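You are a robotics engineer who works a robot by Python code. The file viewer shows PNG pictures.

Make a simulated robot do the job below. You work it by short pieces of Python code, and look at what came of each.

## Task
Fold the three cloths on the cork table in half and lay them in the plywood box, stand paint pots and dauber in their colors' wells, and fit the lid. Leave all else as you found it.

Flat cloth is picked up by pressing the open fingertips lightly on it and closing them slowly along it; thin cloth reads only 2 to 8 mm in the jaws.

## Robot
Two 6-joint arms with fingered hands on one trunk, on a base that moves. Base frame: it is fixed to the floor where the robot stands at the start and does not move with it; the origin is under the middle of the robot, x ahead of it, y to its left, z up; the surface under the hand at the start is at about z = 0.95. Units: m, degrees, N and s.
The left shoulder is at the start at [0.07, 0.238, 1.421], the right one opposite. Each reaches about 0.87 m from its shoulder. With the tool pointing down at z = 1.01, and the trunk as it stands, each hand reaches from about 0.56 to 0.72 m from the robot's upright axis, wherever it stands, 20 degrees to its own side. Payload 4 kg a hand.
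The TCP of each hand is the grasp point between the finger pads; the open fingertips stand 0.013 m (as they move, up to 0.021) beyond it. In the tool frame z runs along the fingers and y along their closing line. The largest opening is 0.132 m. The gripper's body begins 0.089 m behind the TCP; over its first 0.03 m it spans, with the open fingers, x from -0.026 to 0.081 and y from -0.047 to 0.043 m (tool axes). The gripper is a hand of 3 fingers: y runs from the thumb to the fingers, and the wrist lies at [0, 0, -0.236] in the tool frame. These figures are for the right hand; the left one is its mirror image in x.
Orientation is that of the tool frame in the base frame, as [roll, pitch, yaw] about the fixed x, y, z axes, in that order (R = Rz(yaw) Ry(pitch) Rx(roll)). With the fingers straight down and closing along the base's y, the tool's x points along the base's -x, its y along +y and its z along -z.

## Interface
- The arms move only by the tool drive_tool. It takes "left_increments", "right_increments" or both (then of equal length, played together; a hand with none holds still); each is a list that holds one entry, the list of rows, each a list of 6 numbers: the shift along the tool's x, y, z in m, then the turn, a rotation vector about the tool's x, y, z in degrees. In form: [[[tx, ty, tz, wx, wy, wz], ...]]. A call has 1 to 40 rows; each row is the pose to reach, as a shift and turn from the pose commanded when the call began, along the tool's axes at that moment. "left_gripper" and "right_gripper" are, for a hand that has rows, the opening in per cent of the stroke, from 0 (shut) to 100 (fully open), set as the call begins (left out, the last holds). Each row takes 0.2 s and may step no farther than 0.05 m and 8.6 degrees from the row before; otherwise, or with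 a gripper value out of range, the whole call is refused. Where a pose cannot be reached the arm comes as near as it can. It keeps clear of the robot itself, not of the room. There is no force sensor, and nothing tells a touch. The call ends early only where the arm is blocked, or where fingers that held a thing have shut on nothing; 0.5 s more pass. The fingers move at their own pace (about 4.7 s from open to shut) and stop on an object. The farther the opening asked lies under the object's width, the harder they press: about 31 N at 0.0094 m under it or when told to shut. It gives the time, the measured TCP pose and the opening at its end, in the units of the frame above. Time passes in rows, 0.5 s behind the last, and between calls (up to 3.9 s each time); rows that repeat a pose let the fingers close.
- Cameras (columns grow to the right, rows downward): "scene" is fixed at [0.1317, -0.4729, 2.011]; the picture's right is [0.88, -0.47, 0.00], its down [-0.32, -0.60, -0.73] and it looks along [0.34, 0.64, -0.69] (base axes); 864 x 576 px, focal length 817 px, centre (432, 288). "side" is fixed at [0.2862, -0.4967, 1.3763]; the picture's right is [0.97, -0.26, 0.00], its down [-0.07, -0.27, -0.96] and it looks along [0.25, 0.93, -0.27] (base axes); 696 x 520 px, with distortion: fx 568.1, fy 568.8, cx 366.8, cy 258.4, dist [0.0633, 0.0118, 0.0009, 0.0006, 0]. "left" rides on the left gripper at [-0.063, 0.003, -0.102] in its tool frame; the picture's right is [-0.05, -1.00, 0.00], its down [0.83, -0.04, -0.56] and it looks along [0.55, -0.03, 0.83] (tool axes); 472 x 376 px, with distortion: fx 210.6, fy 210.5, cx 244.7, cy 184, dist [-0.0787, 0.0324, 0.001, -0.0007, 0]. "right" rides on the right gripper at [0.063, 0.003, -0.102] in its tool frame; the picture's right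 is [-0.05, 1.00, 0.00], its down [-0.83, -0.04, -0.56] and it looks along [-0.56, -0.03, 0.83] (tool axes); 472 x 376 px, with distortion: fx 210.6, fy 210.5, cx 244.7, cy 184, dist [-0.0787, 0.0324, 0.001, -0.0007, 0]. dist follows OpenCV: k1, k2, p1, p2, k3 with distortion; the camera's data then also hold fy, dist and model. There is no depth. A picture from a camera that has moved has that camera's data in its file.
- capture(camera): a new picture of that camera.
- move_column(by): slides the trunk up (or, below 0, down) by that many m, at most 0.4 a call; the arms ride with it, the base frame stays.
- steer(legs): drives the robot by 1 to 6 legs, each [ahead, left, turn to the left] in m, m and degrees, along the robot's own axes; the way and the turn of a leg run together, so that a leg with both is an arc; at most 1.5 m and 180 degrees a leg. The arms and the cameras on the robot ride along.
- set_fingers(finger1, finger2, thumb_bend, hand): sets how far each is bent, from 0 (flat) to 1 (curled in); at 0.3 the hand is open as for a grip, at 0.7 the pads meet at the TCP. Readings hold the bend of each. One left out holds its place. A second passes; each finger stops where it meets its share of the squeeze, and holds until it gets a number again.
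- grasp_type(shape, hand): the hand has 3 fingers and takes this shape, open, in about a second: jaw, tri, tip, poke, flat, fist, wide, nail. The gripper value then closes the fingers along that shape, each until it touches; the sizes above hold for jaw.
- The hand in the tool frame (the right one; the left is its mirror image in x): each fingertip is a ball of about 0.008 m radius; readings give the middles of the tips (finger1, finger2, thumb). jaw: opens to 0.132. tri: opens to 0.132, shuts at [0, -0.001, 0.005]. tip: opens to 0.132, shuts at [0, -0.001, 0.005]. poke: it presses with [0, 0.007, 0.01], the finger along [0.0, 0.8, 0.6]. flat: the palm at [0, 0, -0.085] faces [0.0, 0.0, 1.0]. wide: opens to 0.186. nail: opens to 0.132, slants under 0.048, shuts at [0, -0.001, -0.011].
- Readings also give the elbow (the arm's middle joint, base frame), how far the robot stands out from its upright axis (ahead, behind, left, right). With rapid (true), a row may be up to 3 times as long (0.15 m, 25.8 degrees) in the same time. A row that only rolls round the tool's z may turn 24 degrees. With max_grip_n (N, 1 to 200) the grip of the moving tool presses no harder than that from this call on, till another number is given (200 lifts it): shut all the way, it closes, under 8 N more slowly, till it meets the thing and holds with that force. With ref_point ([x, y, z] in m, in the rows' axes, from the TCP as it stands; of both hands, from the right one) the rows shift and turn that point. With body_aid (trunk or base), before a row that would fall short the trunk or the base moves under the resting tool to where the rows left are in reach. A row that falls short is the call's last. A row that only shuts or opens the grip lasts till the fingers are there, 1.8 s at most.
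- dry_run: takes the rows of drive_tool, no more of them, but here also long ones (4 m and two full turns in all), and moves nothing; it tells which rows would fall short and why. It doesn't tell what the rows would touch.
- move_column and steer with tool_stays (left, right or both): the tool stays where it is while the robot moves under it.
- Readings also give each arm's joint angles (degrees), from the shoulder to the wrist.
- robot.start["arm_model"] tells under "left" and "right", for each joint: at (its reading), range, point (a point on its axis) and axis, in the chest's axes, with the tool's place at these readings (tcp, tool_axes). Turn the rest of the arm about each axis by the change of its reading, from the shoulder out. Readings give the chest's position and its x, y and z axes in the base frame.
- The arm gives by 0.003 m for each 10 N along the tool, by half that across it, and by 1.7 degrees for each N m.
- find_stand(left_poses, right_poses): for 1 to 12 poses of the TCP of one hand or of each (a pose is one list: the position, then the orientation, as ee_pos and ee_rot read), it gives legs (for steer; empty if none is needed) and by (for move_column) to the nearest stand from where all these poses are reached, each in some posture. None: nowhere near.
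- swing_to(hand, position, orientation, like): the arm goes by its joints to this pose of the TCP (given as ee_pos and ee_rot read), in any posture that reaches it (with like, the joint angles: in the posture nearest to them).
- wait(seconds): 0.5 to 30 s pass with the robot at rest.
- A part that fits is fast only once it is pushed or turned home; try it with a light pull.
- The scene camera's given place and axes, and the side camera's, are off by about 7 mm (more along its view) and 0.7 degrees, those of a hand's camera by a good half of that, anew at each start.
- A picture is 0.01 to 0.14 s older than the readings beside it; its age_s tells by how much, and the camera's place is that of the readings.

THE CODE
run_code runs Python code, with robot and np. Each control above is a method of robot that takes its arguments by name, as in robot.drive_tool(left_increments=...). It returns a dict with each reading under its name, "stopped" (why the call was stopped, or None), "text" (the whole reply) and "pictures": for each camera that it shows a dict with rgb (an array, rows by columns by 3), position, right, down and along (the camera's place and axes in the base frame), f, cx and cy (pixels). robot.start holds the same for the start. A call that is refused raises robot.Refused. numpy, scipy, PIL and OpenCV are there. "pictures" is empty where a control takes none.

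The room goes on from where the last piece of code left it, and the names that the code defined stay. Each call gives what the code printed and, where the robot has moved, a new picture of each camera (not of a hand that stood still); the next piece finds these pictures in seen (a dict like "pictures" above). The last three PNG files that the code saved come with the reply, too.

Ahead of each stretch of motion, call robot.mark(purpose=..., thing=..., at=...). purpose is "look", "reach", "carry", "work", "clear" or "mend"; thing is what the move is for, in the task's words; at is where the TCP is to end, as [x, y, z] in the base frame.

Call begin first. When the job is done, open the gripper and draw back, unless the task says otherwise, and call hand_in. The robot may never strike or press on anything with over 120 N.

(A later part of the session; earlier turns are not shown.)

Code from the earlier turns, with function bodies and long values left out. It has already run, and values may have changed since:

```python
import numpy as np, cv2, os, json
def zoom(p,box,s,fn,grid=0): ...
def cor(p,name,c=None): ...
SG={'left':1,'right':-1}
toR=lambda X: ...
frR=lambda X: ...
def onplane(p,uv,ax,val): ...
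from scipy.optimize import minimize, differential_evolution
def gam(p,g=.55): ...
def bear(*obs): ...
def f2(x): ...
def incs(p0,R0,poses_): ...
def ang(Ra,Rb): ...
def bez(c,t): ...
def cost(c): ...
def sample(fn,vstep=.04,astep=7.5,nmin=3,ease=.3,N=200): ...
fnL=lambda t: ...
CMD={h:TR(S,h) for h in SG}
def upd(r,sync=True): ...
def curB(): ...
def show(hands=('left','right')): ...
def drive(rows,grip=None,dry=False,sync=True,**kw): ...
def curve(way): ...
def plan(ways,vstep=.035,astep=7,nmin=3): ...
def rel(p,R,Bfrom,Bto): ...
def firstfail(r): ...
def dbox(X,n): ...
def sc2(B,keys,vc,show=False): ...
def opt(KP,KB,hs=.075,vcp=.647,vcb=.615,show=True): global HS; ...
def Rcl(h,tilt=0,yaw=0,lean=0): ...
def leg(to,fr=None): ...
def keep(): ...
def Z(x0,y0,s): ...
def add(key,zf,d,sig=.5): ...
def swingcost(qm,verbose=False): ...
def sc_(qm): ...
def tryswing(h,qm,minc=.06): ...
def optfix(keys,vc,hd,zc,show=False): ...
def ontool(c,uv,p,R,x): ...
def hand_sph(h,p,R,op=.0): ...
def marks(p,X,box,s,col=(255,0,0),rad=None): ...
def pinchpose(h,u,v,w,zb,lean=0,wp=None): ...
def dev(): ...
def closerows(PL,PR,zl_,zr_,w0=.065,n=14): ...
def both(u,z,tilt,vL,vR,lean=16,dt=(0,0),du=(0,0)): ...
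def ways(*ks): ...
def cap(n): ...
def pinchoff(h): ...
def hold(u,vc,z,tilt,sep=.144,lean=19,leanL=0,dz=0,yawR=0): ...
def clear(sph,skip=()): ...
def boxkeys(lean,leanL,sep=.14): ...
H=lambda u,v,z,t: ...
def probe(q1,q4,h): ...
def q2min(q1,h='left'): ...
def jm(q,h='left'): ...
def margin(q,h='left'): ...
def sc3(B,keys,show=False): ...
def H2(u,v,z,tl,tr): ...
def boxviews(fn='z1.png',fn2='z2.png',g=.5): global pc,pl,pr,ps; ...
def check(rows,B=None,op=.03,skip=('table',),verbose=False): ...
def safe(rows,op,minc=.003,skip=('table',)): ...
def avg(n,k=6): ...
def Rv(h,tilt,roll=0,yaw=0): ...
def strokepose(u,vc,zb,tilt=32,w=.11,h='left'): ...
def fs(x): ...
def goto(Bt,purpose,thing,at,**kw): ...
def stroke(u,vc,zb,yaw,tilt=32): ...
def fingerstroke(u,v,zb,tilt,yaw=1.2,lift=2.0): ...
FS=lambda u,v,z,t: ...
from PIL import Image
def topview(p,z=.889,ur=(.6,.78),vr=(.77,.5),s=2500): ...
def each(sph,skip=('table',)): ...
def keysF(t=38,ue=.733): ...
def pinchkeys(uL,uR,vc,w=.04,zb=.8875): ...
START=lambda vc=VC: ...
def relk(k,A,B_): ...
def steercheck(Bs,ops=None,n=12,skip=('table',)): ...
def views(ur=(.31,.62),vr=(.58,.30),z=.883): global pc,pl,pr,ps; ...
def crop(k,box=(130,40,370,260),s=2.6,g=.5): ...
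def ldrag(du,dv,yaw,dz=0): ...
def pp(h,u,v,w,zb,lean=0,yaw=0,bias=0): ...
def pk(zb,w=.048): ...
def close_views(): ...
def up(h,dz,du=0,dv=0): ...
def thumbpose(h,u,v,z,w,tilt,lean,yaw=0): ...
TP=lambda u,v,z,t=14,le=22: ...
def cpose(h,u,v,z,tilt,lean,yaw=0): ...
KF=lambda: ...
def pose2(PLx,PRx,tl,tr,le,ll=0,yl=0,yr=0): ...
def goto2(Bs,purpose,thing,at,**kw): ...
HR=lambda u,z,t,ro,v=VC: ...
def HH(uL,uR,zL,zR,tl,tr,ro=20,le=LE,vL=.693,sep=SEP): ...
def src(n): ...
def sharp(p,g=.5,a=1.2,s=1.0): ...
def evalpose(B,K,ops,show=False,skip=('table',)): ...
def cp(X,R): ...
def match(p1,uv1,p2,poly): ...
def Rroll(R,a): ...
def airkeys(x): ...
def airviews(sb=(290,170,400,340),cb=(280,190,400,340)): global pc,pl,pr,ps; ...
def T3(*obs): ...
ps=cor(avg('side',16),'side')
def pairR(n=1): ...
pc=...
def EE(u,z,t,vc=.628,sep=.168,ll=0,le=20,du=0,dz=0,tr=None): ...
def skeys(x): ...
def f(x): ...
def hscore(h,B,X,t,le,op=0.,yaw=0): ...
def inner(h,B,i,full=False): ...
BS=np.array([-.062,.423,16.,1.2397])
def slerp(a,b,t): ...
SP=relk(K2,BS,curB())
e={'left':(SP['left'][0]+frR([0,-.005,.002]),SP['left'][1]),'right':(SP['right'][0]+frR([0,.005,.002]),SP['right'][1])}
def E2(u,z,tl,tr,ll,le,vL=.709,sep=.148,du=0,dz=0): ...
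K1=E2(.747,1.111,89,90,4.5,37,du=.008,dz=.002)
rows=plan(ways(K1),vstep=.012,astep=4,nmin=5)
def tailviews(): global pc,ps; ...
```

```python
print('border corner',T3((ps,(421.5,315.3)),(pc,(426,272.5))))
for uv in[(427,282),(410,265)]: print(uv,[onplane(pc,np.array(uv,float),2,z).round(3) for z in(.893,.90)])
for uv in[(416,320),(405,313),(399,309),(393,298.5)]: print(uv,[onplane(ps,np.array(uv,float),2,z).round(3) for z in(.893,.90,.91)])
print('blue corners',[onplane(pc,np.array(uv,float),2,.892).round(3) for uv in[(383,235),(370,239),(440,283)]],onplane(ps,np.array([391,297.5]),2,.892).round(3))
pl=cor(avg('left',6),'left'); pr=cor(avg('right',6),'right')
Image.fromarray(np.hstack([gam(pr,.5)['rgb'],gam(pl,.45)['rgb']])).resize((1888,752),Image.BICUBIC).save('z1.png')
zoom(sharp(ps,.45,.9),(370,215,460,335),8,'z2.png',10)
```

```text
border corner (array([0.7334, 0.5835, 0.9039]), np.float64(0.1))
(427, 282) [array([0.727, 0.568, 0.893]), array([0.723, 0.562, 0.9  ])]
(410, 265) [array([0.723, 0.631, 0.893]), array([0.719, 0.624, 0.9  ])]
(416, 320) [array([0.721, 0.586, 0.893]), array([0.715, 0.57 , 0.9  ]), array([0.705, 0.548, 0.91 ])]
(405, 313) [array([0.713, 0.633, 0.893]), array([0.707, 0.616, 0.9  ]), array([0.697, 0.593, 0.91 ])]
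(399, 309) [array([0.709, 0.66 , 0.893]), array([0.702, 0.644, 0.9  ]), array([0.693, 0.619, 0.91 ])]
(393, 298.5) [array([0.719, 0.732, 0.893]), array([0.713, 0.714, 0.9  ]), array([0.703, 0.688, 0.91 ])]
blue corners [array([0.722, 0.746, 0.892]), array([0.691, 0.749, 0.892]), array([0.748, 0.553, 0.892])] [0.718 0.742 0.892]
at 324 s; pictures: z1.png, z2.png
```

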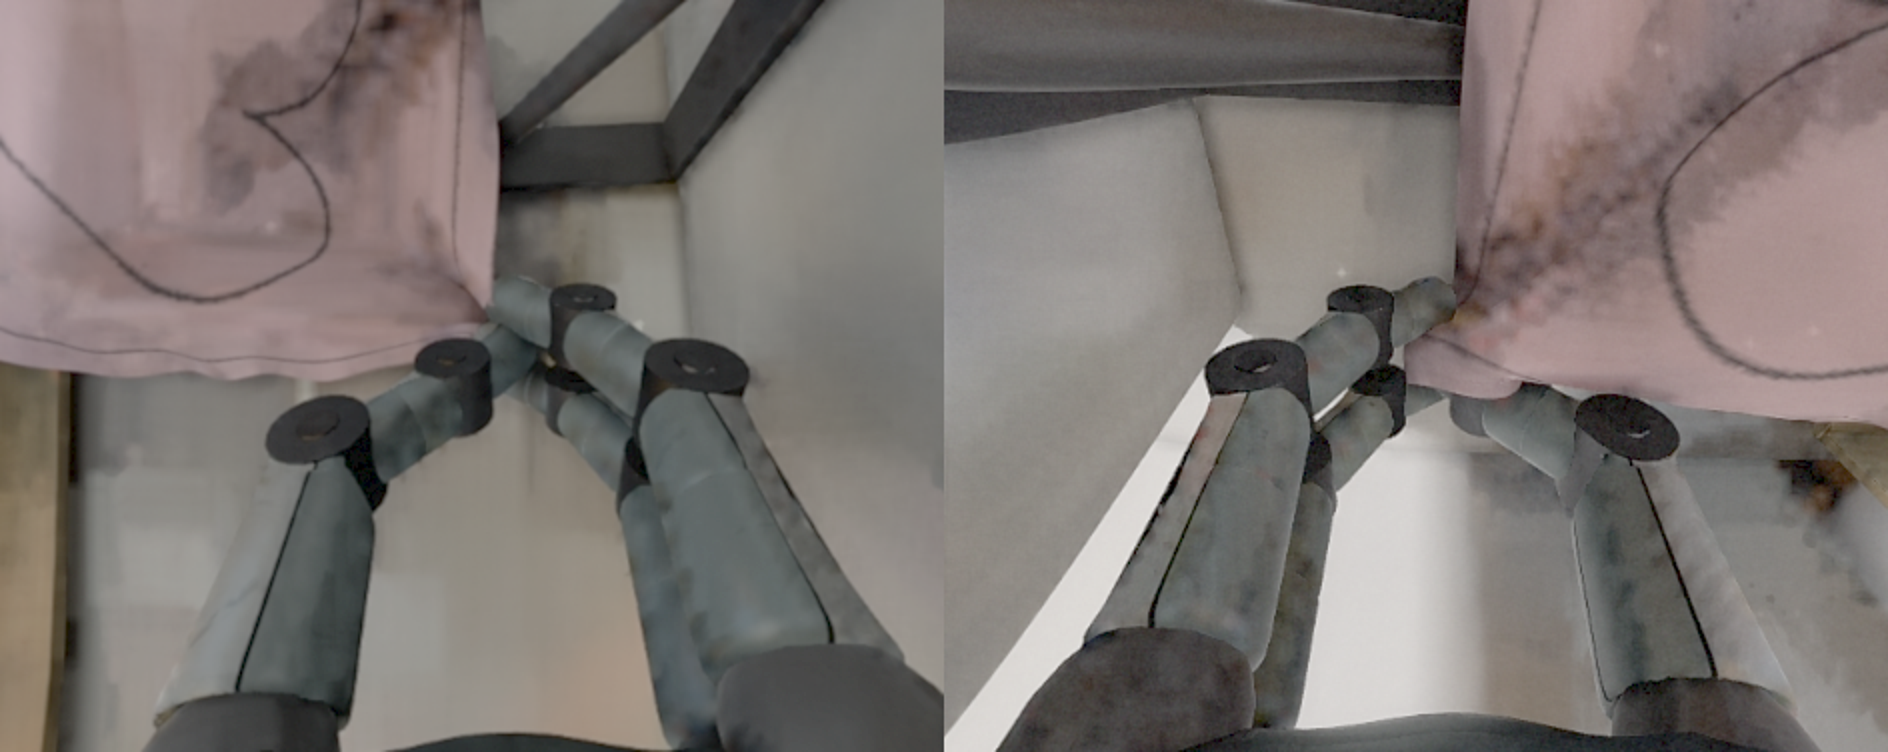

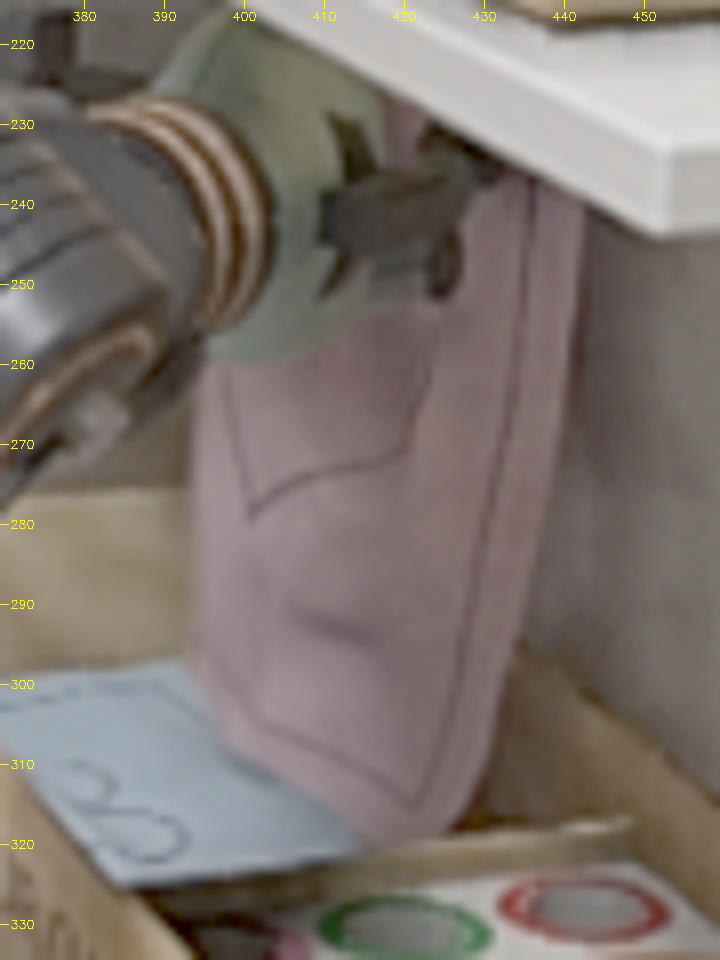

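```python
Ka=E2(.700,1.106,80,84,1,42,du=.008); Kb=E2(.667,1.056,54,60,2,41,du=.008); Kc=E2(.640,1.005,31,38,5,36,du=.008)
rows=plan(ways(Ka,Kb,Kc),vstep=.016,astep=5.5)
print(check(rows,op=0.,verbose=True))
```

```text
0 left [0.743 0.709 1.112] [ 41. -14.  71.  -0. -24. -11.] (0.0123, 'handle', 'elbow')
    0 right [0.736 0.558 1.11 ] [ 35. -12.  80.  31. -33. -37.] (0.0169, 'shelf', 'finger')
    1 left [0.735 0.709 1.112] [ 39. -14.  74.   2. -27. -13.] (0.0126, 'handle', 'elbow')
    1 right [0.727 0.558 1.11 ] [ 34. -12.  82.  32. -35. -37.] (0.0168, 'shelf', 'finger')
    2 left [0.721 0.709 1.111] [ 38. -14.  79.   4. -32. -15.] (0.0126, 'handle', 'elbow')
    2 right [0.714 0.558 1.109] [ 32. -13.  86.  32. -39. -36.] (0.0165, 'shelf', 'finger')
    3 left [0.706 0.709 1.108] [ 36. -13.  84.   4. -40. -15.] (0.0081, 'shelf', 'palm')
    3 right [0.698 0.558 1.107] [ 31. -13.  89.  30. -43. -33.] (0.0163, 'shelf', 'finger')
    4 left [0.693 0.709 1.103] [ 36. -14.  87.   2. -48. -14.] (0.0051, 'shelf', 'palm')
    4 right [0.686 0.558 1.103] [ 30. -14.  93.  27. -48. -28.] (0.0164, 'shelf', 'palm')
    5 left [0.686 0.709 1.094] [ 37. -14.  88.   0. -55. -12.] (0.0048, 'shelf', 'palm')
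    5 right [0.678 0.558 1.093] [ 29. -15.  94.  23. -52. -23.] (0.0182, 'shelf', 'palm')
    6 left [0.68  0.709 1.084] [ 38. -14.  88.  -2. -61. -11.] (0.0049, 'shelf', 'palm')
    6 right [0.672 0.558 1.083] [ 30. -15.  95.  21. -57. -18.] (0.0214, 'shelf', 'palm')
    7 left [0.675 0.709 1.073] [ 40. -14.  87.  -3. -67. -10.] (0.0053, 'shelf', 'palm')
    7 right [0.667 0.558 1.071] [ 30. -15.  95.  19. -61. -14.] (0.0254, 'shelf', 'palm')
    8 left [0.669 0.709 1.062] [ 42. -14.  86.  -5. -72. -10.] (0.0063, 'shelf', 'palm')
    8 right [0.661 0.558 1.06 ] [ 30. -15.  95.  18. -64. -10.] (0.0298, 'shelf', 'palm')
    9 left [0.663 0.709 1.051] [ 43. -14.  84.  -6. -77.  -9.] (0.0081, 'shelf', 'palm')
    9 right [0.655 0.558 1.05 ] [ 31. -16.  95.  16. -68.  -6.] (0.0341, 'shelf', 'palm')
    10 left [0.657 0.709 1.04 ] [ 45. -15.  81.  -8. -82.  -9.] (0.0112, 'shelf', 'palm')
    10 right [0.649 0.558 1.039] [ 31. -16.  94.  15. -72.  -2.] (0.0387, 'shelf', 'palm')
    11 left [0.651 0.709 1.029] [ 47. -15.  78. -10. -86.  -8.] (0.013, 'handle', 'elbow')
    11 right [0.643 0.558 1.027] [ 32. -16.  93.  13. -76.   2.] (0.0415, 'shelf', 'wrist')
    12 left [0.646 0.709 1.018] [ 49. -15.  75. -11. -89.  -7.] (0.0155, 'handle', 'elbow')
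    12 right [0.638 0.558 1.017] [ 33. -17.  92.  12. -79.   5.] (0.0379, 'shelf', 'wrist')
    13 left [0.643 0.709 1.012] [ 50. -15.  72. -12. -90.  -7.] (0.013, 'shelf', 'rings')
    13 right [0.635 0.558 1.011] [ 34. -17.  92.  11. -81.   7.] (0.0354, 'shelf', 'wrist')
    14 left [0.642 0.709 1.009] [ 51. -15.  71. -12. -91.  -7.] (0.0119, 'shelf', 'rings')
    14 right [0.634 0.558 1.008] [ 34. -17.  91.  11. -82.   7.] (0.0343, 'shelf', 'wrist')
  rows 15 {'left': [(0.0048, 'shelf', 'palm', 5), (1.9, 5, array([ 37., -14.,  88.,   0., -55., -12.]))], 'right': [(0.0163, 'shelf', 'finger', 3), (-0.7, 12, array([ 33., -17.,  92.,  12., -79.,   5.]))]} between (0.0538, 'cam', 'cam', 14)
0.0048
at 324 s; pictures: none, as the robot has not moved
```

```python
Ka=E2(.703,1.102,86,86,1,43,du=.008); Kb=E2(.667,1.048,56,60,2,44,du=.008); Kc=E2(.638,1.003,31,38,5,41,du=.008)
rows=plan(ways(Ka,Kb,Kc),vstep=.016,astep=5.5)
if safe(rows,0.,minc=.008):
    robot.mark(purpose='mend',thing='pink cloth',at=[float(v) for v in Kc['left'][0]])
    drive(rows,sync=False); dev(); boxviews()
```

```text
rows 17 {'left': [(0.0123, 'handle', 'elbow', 0), (1.1, 5, array([ 33., -14.,  88.,   4., -44., -15.]))], 'right': [(0.017, 'shelf', 'finger', 0), (1.4, 7, array([ 29., -13.,  93.,  26., -55., -21.]))]} between (0.0566, 'cam', 'cam', 0)
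   left meas-cmd mm [ 0.7 -2.   0.6] deg [-0.2 -0.3  0.3] tips [[0.6484, 0.6945, 1.0036], [0.6435, 0.7193, 1.0025], [0.6418, 0.7069, 1.008]]
   right meas-cmd mm [ 0.2  2.  -1.1] deg [ 0.3 -0.2  0.1] tips [[0.6353, 0.5736, 1.0108], [0.6445, 0.5557, 0.9957], [0.6352, 0.5607, 1.0056]]
at 332 s; pictures: scene, right, left, side, z1.png, z2.png
```

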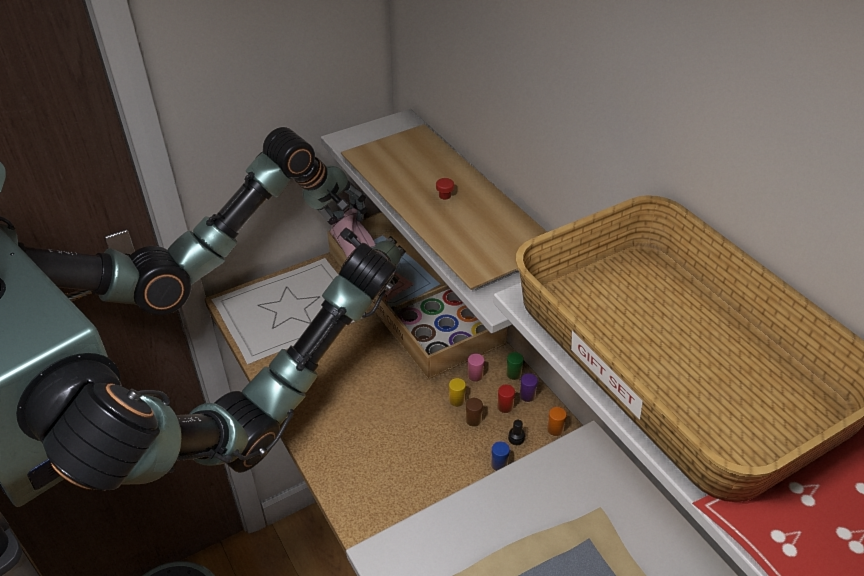

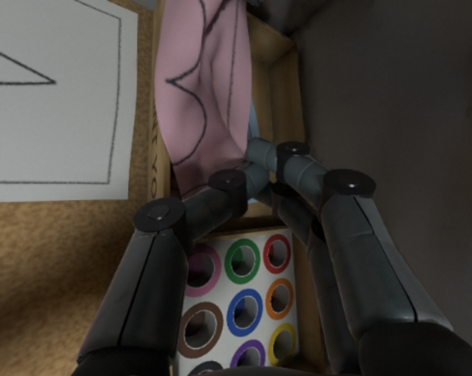

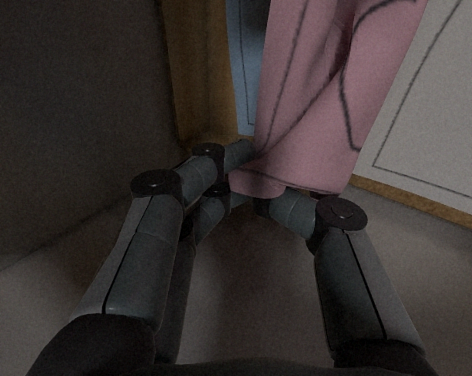

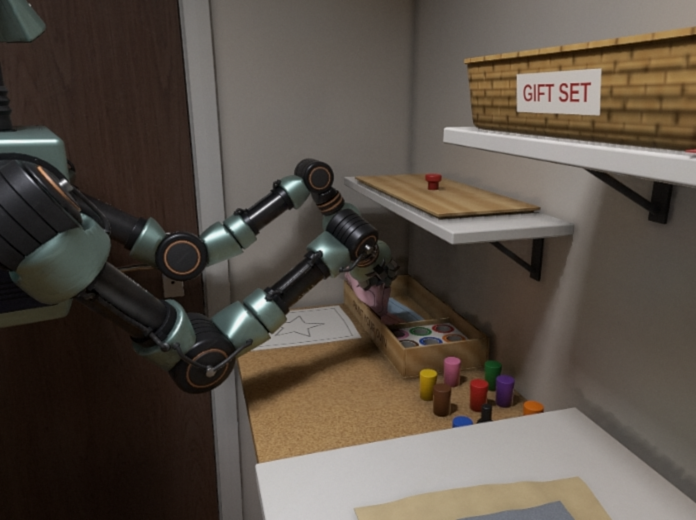

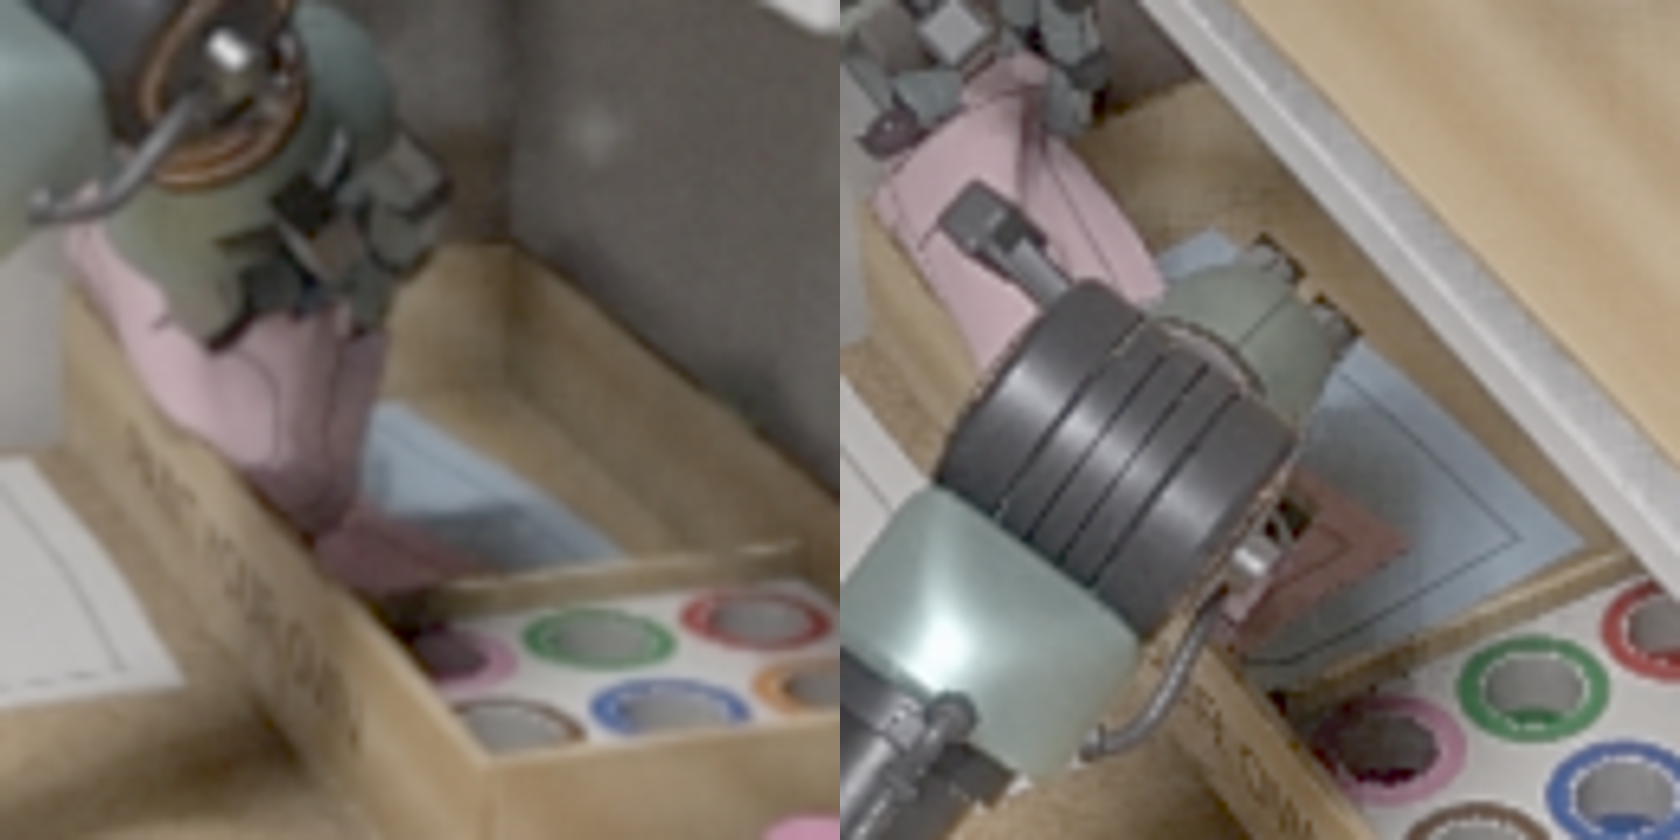

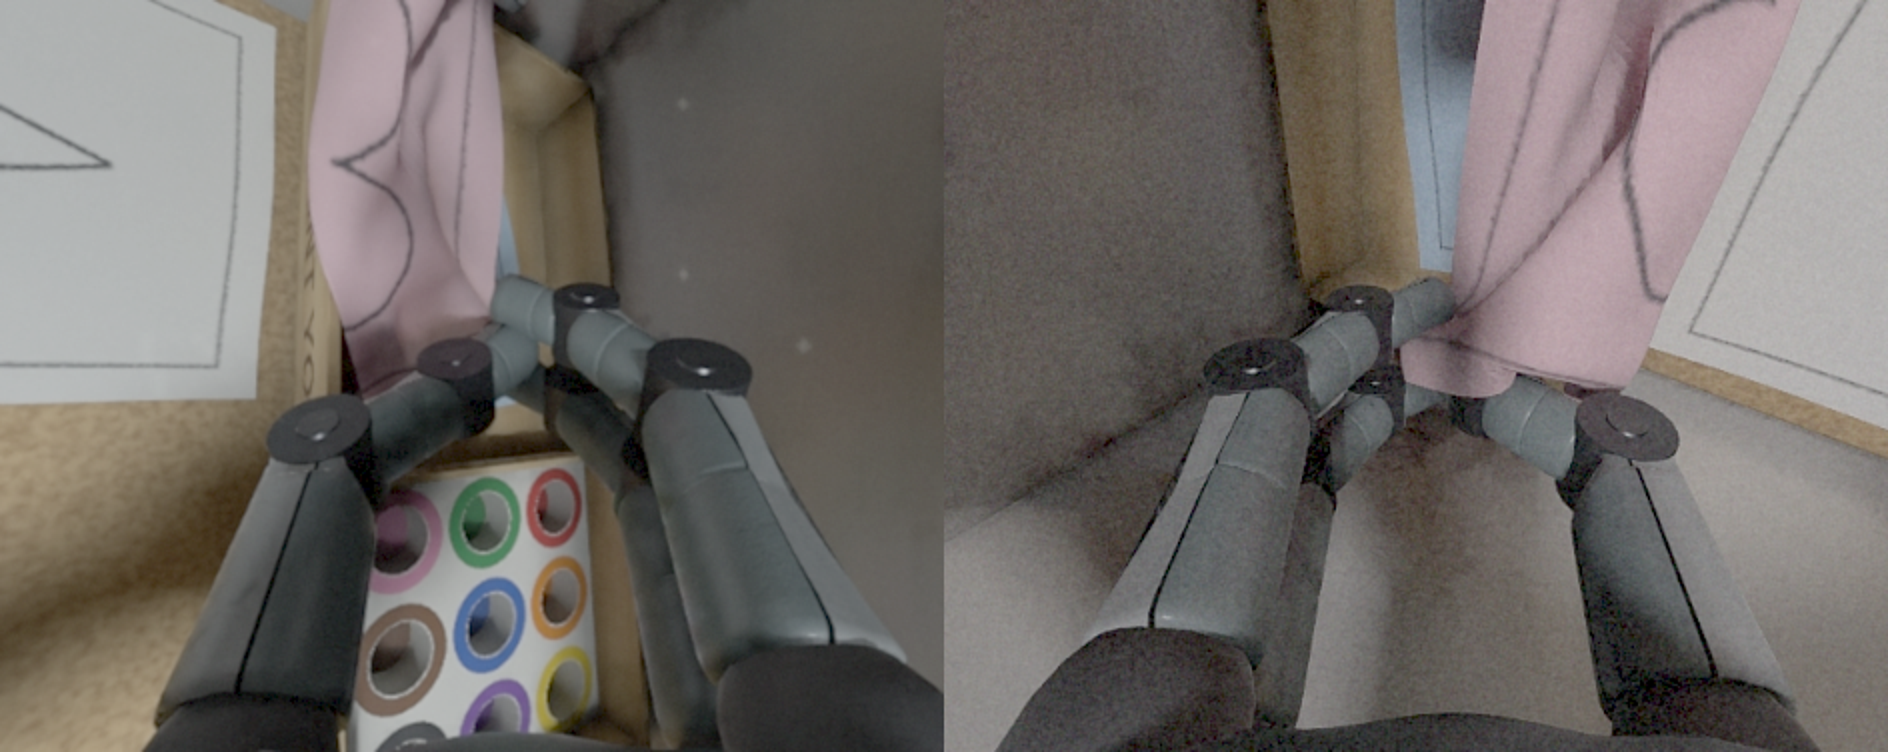

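```python
print([onplane(pc,np.array(uv,float),2,.893).round(3) for uv in[(412.9,284.4),(400,273)]],[onplane(ps,np.array(uv,float),2,.893).round(3) for uv in[(385,312),(403,320)]])
def inner2(h,B,X,t0,l0,wt=.12,wl=.12):
    g=lambda y:-min(hscore(h,B,X,y[0],y[1]),9)+wt*abs(y[0]-t0)+wl*abs(y[1]-l0)
    r=minimize(g,[t0,l0],method='Nelder-Mead',options=dict(maxfev=45,initial_simplex=np.array([[t0,l0],[t0+5,l0],[t0,l0+4]],float)))
    return round(float(hscore(h,B,X,*r.x)),1),r.x.round(0).tolist()
KK=[((.642,1.003),(.634,1.003),33),((.645,1.065),(.628,1.065),65),((.645,1.124),(.625,1.124),95),((.685,1.10),(.665,1.10),88),((.742,.99),(.722,.99),70),((.70,.985),(.675,.985),55),((.66,.965),(.635,.965),40)]
for Bq in([-.115,.425,13,1.24],[-.125,.425,13,1.24],[-.135,.425,13,1.24],[-.125,.405,16,1.24],[-.135,.44,11,1.24],[-.125,.445,11,1.24]):
    Bq=np.array(Bq); print(Bq)
    print('  L',[inner2('left',Bq,[k[0][0],.709,k[0][1]],k[2],2) for k in KK]); print('  R',[inner2('right',Bq,[k[1][0],.562,k[1][1]],k[2],30) for k in KK])
```

```text
[array([0.699, 0.577, 0.893]), array([0.693, 0.62 , 0.893])] [array([0.671, 0.652, 0.893]), array([0.694, 0.594, 0.893])]
[-0.115  0.425 13.     1.24 ]
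  L [(12.5, [33.0, 2.0]), (9.0, [65.0, 5.0]), (9.0, [102.0, 3.0]), (9.0, [88.0, 6.0]), (9.0, [63.0, 2.0]), (9.0, [48.0, 2.0]), (9.1, [36.0, 2.0])]
  R [(10.2, [33.0, 30.0]), (9.5, [65.0, 48.0]), (9.0, [111.0, 49.0]), (9.2, [87.0, 44.0]), (11.5, [70.0, 30.0]), (9.1, [55.0, 35.0]), (9.0, [31.0, 30.0])]
[-0.125  0.425 13.     1.24 ]
  L [(12.5, [33.0, 2.0]), (9.0, [65.0, 6.0]), (9.0, [102.0, 4.0]), (9.0, [88.0, 7.0]), (9.1, [68.0, 2.0]), (9.2, [50.0, 2.0]), (9.1, [38.0, 2.0])]
  R [(14.5, [33.0, 30.0]), (9.1, [65.0, 46.0]), (9.2, [111.0, 48.0]), (9.2, [88.0, 42.0]), (15.9, [70.0, 30.0]), (9.0, [55.0, 32.0]), (9.0, [31.0, 30.0])]
[-0.135  0.425 13.     1.24 ]
  L [(12.5, [33.0, 2.0]), (9.1, [65.0, 6.0]), (8.8, [102.0, 5.0]), (9.0, [88.0, 8.0]), (5.6, [71.0, 2.0]), (9.0, [54.0, 2.0]), (10.9, [40.0, 2.0])]
  R [(14.8, [33.0, 30.0]), (9.8, [65.0, 44.0]), (9.0, [109.0, 46.0]), (9.1, [88.0, 40.0]), (14.9, [70.0, 30.0]), (10.1, [55.0, 30.0]), (9.0, [31.0, 30.0])]
[-0.125  0.405 16.     1.24 ]
  L [(12.5, [33.0, 2.0]), (9.1, [65.0, 3.0]), (9.0, [102.0, 2.0]), (9.1, [88.0, 4.0]), (2.6, [72.0, 2.0]), (13.2, [55.0, 2.0]), (10.9, [40.0, 2.0])]
  R [(14.5, [33.0, 30.0]), (9.7, [64.0, 44.0]), (9.1, [109.0, 46.0]), (9.1, [88.0, 40.0]), (18.0, [70.0, 30.0]), (9.2, [55.0, 30.0]), (9.0, [31.0, 30.0])]
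[-0.135  0.44  11.     1.24 ]
  L [(12.5, [33.0, 2.0]), (8.9, [62.0, 9.0]), (6.8, [99.0, 6.0]), (8.4, [86.0, 10.0]), (9.0, [67.0, 2.0]), (9.1, [50.0, 2.0]), (9.1, [37.0, 2.0])]
  R [(15.0, [33.0, 30.0]), (9.0, [65.0, 44.0]), (8.9, [109.0, 47.0]), (9.2, [88.0, 41.0]), (14.2, [70.0, 30.0]), (9.0, [55.0, 30.0]), (9.0, [31.0, 30.0])]
[-0.125  0.445 11.     1.24 ]
  L [(9.9, [33.0, 2.0]), (6.8, [65.0, 7.0]), (5.5, [96.0, 4.0]), (6.5, [88.0, 8.0]), (9.0, [61.0, 2.0]), (9.1, [46.0, 2.0]), (9.2, [35.0, 2.0])]
  R [(13.7, [33.0, 30.0]), (9.4, [65.0, 46.0]), (9.0, [110.0, 47.0]), (9.2, [88.0, 42.0]), (15.2, [70.0, 30.0]), (9.0, [55.0, 32.0]), (9.0, [31.0, 30.0])]
at 332 s; pictures: none, as the robot has not moved
```

```python
BT=np.array([-.122,.425,13.,1.2397])
keepC={h:CMD[h] for h in SG}
print(evalpose(BT,keepC,{'left':0,'right':0},True))
r=goto(BT,'mend','pink cloth',CMD['left'][0],tool_stays='both'); show()
for h in SG: print(h,(toR(CMD[h][0]-keepC[h][0])*1000).round(1))
```

```text
left [0.64  0.709 1.007] [ 61. -11.  52.  -9. -82.  -3.] 16.9 {'shelf': (0.0146, 'rings')}
   right [0.632 0.558 1.006] [ 45. -12.  69.  23. -72.   3.] 22.3 {}
   between (0.0636, 'cam', 'cam')
5.84
leg [-0.059520067686865616, 0.01670206275056672, -3.075253834636065]
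t 334.9 stopped None base [-0.1262, 0.4221, 12.7] chest [-0.1214  0.4255 12.8383  1.2397]
  left room [0.6419 0.7053 1.0081] z-axis [ 0.516  0.081 -0.852] y-axis [0.855 0.002 0.518] open 0.0 q [ 61.2 -10.6  51.8  -8.5 -81.7  -2.4] tips [[-0.0127, 0.0048, 0.0064], [0.0121, 0.0002, 0.007], [0.0003, 0.0015, 0.0003]]
  right room [0.633  0.5579 1.0052] z-axis [ 0.473  0.651 -0.594] y-axis [ 0.785 -0.005  0.619] open 0.0 q [ 45.2 -12.5  69.6  22.4 -71.5   2.9] tips [[0.0123, 0.0065, 0.0067], [-0.0129, 0.0043, 0.0082], [-0.0001, 0.0029, -0.0006]]
left [ 2.3 -3.3  1.2]
right [ 1.2 -0.1 -0.5]
at 335 s; pictures: scene, side
```

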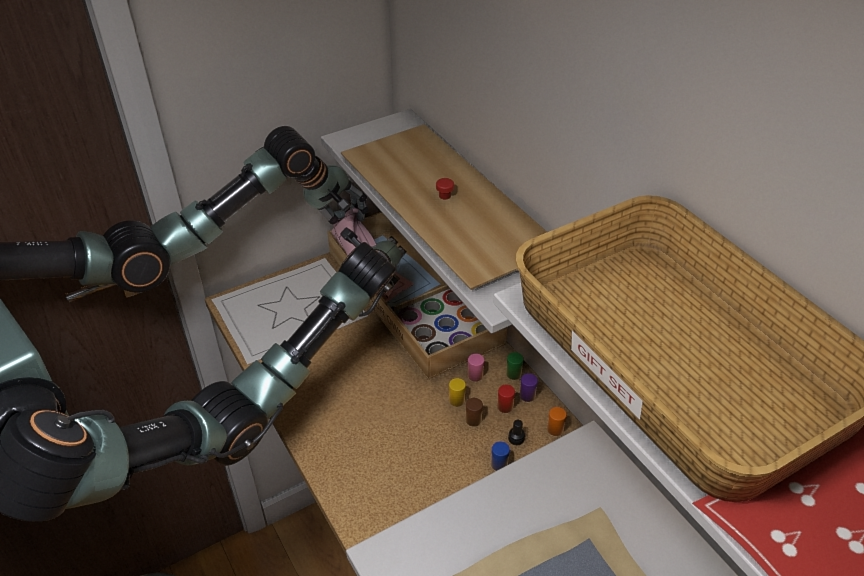

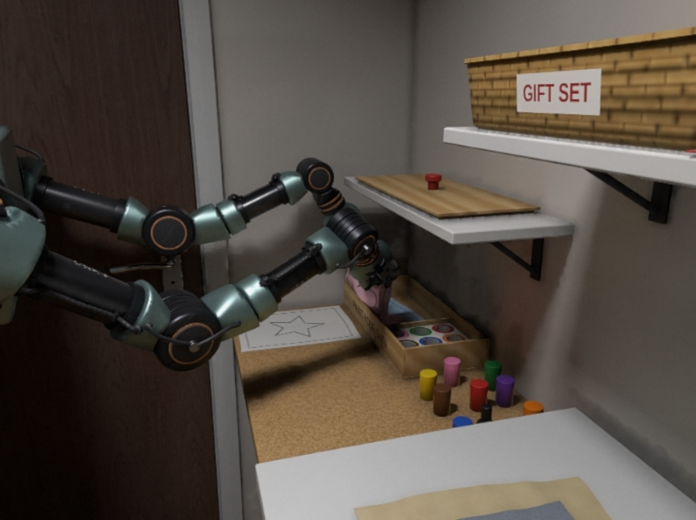

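```python
def E3(uL,uR,z,tl,tr,ll,le,vL=.706,sep=.146,dz=0):
    dv=np.sqrt(sep**2-(uL-uR)**2)
    return {'left':cp([uL,vL,z+dz/2],Rcl('left',tl,0,ll)),'right':cp([uR,vL-dv,z-dz/2],Rcl('right',tr,0,le))}
Ka=E3(.644,.628,1.06,64,66,6.5,46); Kb=E3(.644,.624,1.125,101,104,4.5,48)
rows=plan(ways(Ka,Kb),vstep=.02,astep=7)
if safe(rows,0.,minc=.006):
    robot.mark(purpose='mend',thing='pink cloth',at=[float(v) for v in Kb['left'][0]])
    drive(rows,sync=False); dev(); show()
    ps=cor(avg('side',6),'side'); pc=cor(avg('scene',6),'scene')
    zoom(sharp(ps,.5,.9),(335,235,430,335),9,'z1.png',5); zoom(sharp(pc,.5,.9),(320,190,430,315),8,'z2.png',10)
```

```text
rows 14 {'left': [(0.0121, 'handle', 'elbow', 3), (1.1, 9, array([ 31., -13.,  88.,  -5., -34.,  -7.]))], 'right': [(0.0097, 'shelf', 'finger', 13), (1.2, 9, array([ 31., -14.,  86.,  42., -45., -46.]))]} between (0.0612, 'cam', 'cam', 0)
   left meas-cmd mm [-0.7 -1.3  0.3] deg [0.  0.3 0.1] tips [[0.6451, 0.6922, 1.1305], [0.6446, 0.717, 1.1257], [0.6385, 0.7049, 1.1276]]
   right meas-cmd mm [ 0.5  1.8 -1.1] deg [-0.1 -0.2 -0.2] tips [[0.6154, 0.573, 1.1283], [0.6333, 0.5566, 1.1313], [0.6206, 0.5602, 1.1276]]
t 339.0 stopped None base [-0.1263, 0.4221, 12.7] chest [-0.1217  0.4254 12.8383  1.2397]
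  left room [0.6388 0.7044 1.1244] z-axis [0.979 0.08  0.186] y-axis [-0.186 -0.001  0.983] open 0.0 q [ 29.3 -12.   84.6   7.9 -13.8 -17.1] tips [[-0.0127, 0.0048, 0.0064], [0.0121, 0.0002, 0.007], [0.0005, 0.0032, 0.0004]]
  right room [0.6215 0.5598 1.1232] z-axis [0.652 0.741 0.162] y-axis [-0.245  0.003  0.969] open 0.0 q [ 30.5 -13.3  83.2  61.3 -37.7 -73.8] tips [[0.0123, 0.0065, 0.0067], [-0.0121, 0.0049, 0.0067], [0.0001, 0.0045, 0.0005]]
at 340 s; pictures: scene, right, left, side, z1.png, z2.png
```

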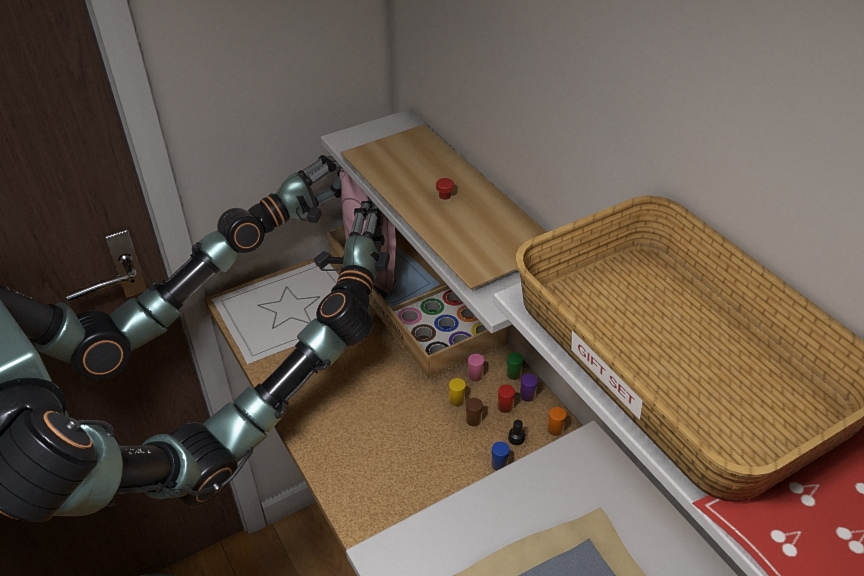

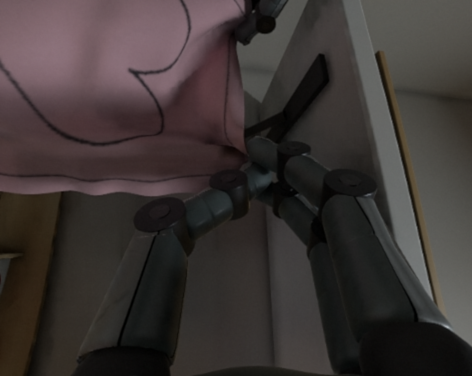

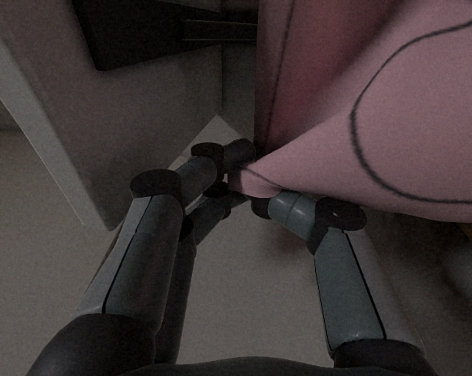

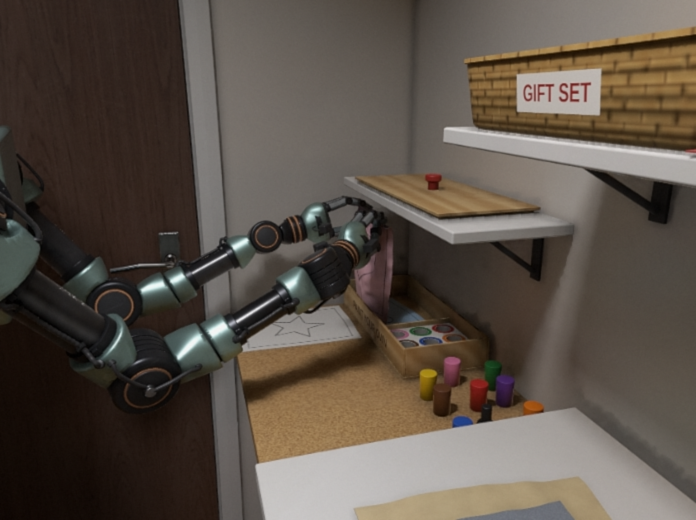

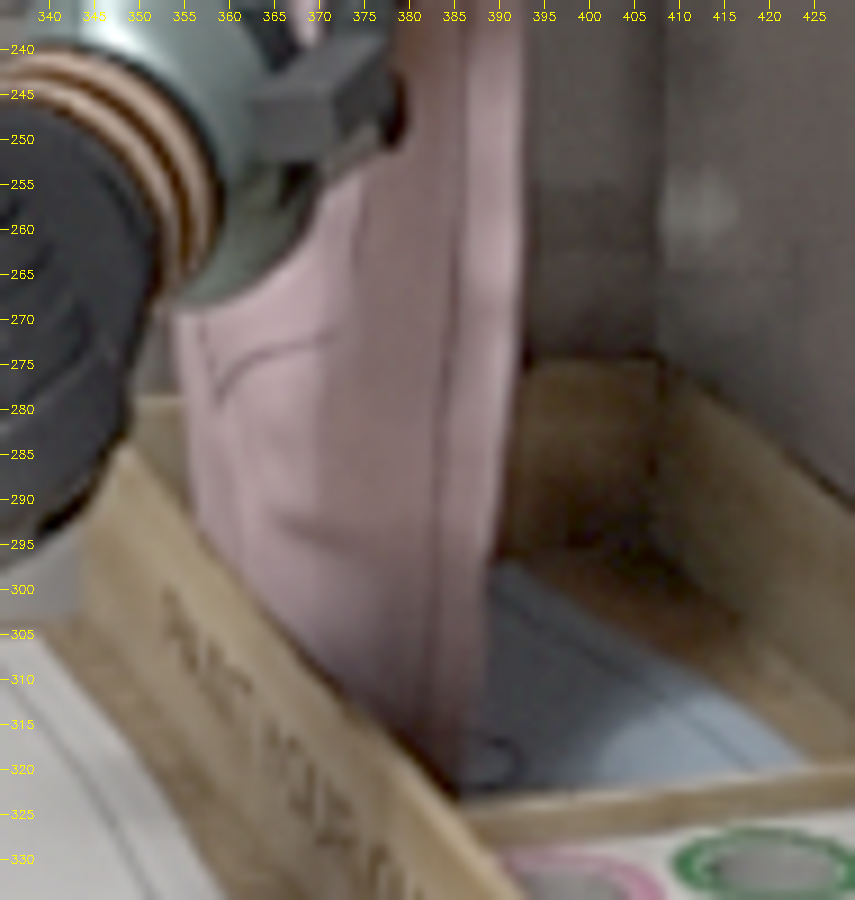

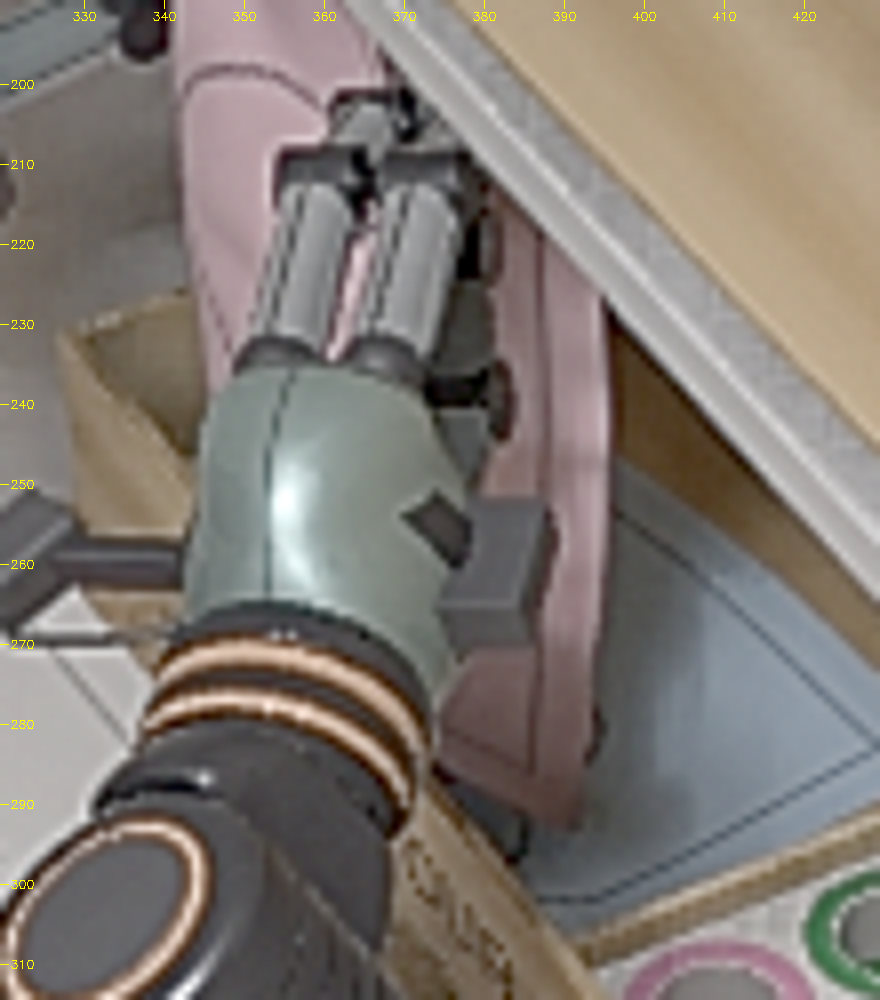

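```python
Ka=E3(.677,.645,1.103,90,92,6.5,45); Kb=E3(.712,.680,1.052,78,78,4,38)
rows=plan(ways(Ka,Kb),vstep=.012,astep=5)
def lowviews():
    global ps,pc,pl,pr
    ps=cor(avg('side',6),'side'); pc=cor(avg('scene',6),'scene'); pl=cor(avg('left',4),'left'); pr=cor(avg('right',4),'right')
    a=cv2.resize(sharp(ps,.5,.9)['rgb'][250:340,345:445],(900,810),interpolation=cv2.INTER_CUBIC); b=cv2.resize(sharp(pc,.5,.9)['rgb'][205:313,330:450],(900,810),interpolation=cv2.INTER_CUBIC)
    Image.fromarray(np.hstack([a,b])).save('z1.png')
    Image.fromarray(np.hstack([gam(pr,.5)['rgb'],gam(pl,.45)['rgb']])).resize((1888,752),Image.BICUBIC).save('z2.png')
if safe(rows,0.,minc=.006):
    robot.mark(purpose='mend',thing='pink cloth',at=[float(v) for v in Kb['left'][0]])
    drive(rows,sync=False); dev(); lowviews()
```

```text
rows 12 {'left': [(0.0001, 'handle', 'elbow', 11), (1.9, 0, array([ 30., -12.,  84.,   6., -14., -15.]))], 'right': [(0.0101, 'shelf', 'finger', 0), (1.7, 3, array([ 32., -14.,  82.,  49., -39., -57.]))]} between (0.0556, 'cam', 'tip', 5)
TOO CLOSE 0.0001
at 344 s; pictures: scene, side
```

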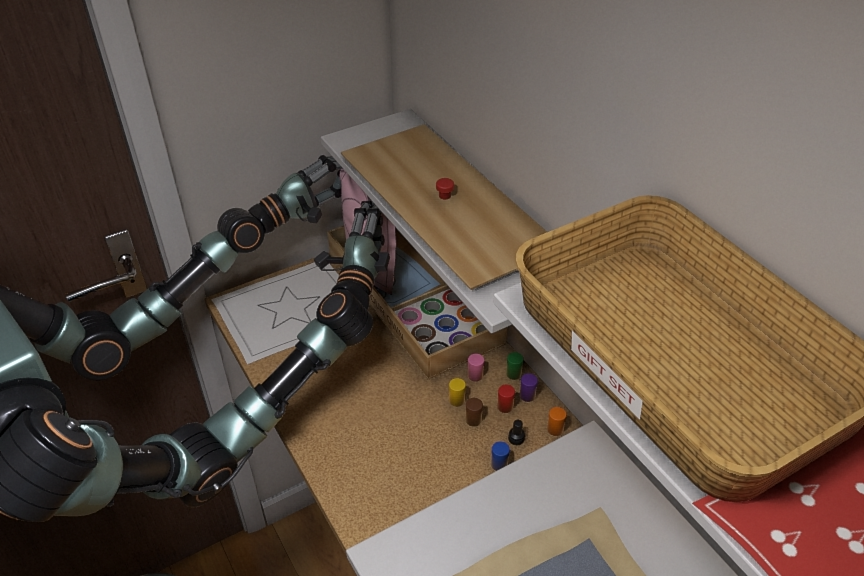

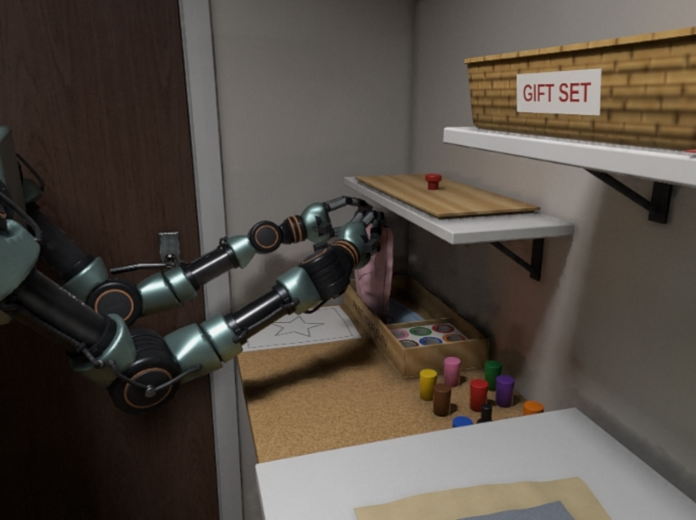

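```python
Ka=E3(.677,.645,1.103,90,92,7,45); Kb=E3(.712,.680,1.052,74,78,7.5,38)
rows=plan(ways(Ka,Kb),vstep=.012,astep=5)
if safe(rows,0.,minc=.006):
    robot.mark(purpose='mend',thing='pink cloth',at=[float(v) for v in Kb['left'][0]])
    drive(rows,sync=False); dev(); lowviews()
```

```text
rows 12 {'left': [(0.0094, 'handle', 'elbow', 11), (1.9, 1, array([ 31., -12.,  83.,   2., -15., -11.]))], 'right': [(0.0101, 'shelf', 'finger', 0), (1.7, 3, array([ 32., -14.,  82.,  49., -39., -57.]))]} between (0.0519, 'cam', 'finger', 9)
   left meas-cmd mm [-0.1 -2.2  0.5] deg [-0.  -0.2 -0.2] tips [[0.7164, 0.6914, 1.0562], [0.7115, 0.7159, 1.0541], [0.7087, 0.7037, 1.0568]]
   right meas-cmd mm [ 0.   1.9 -0.6] deg [-0.2  0.1 -0.1] tips [[0.6756, 0.5765, 1.059], [0.6893, 0.558, 1.0542], [0.6777, 0.5631, 1.0565]]
at 349 s; pictures: scene, right, left, side, z1.png, z2.png
```

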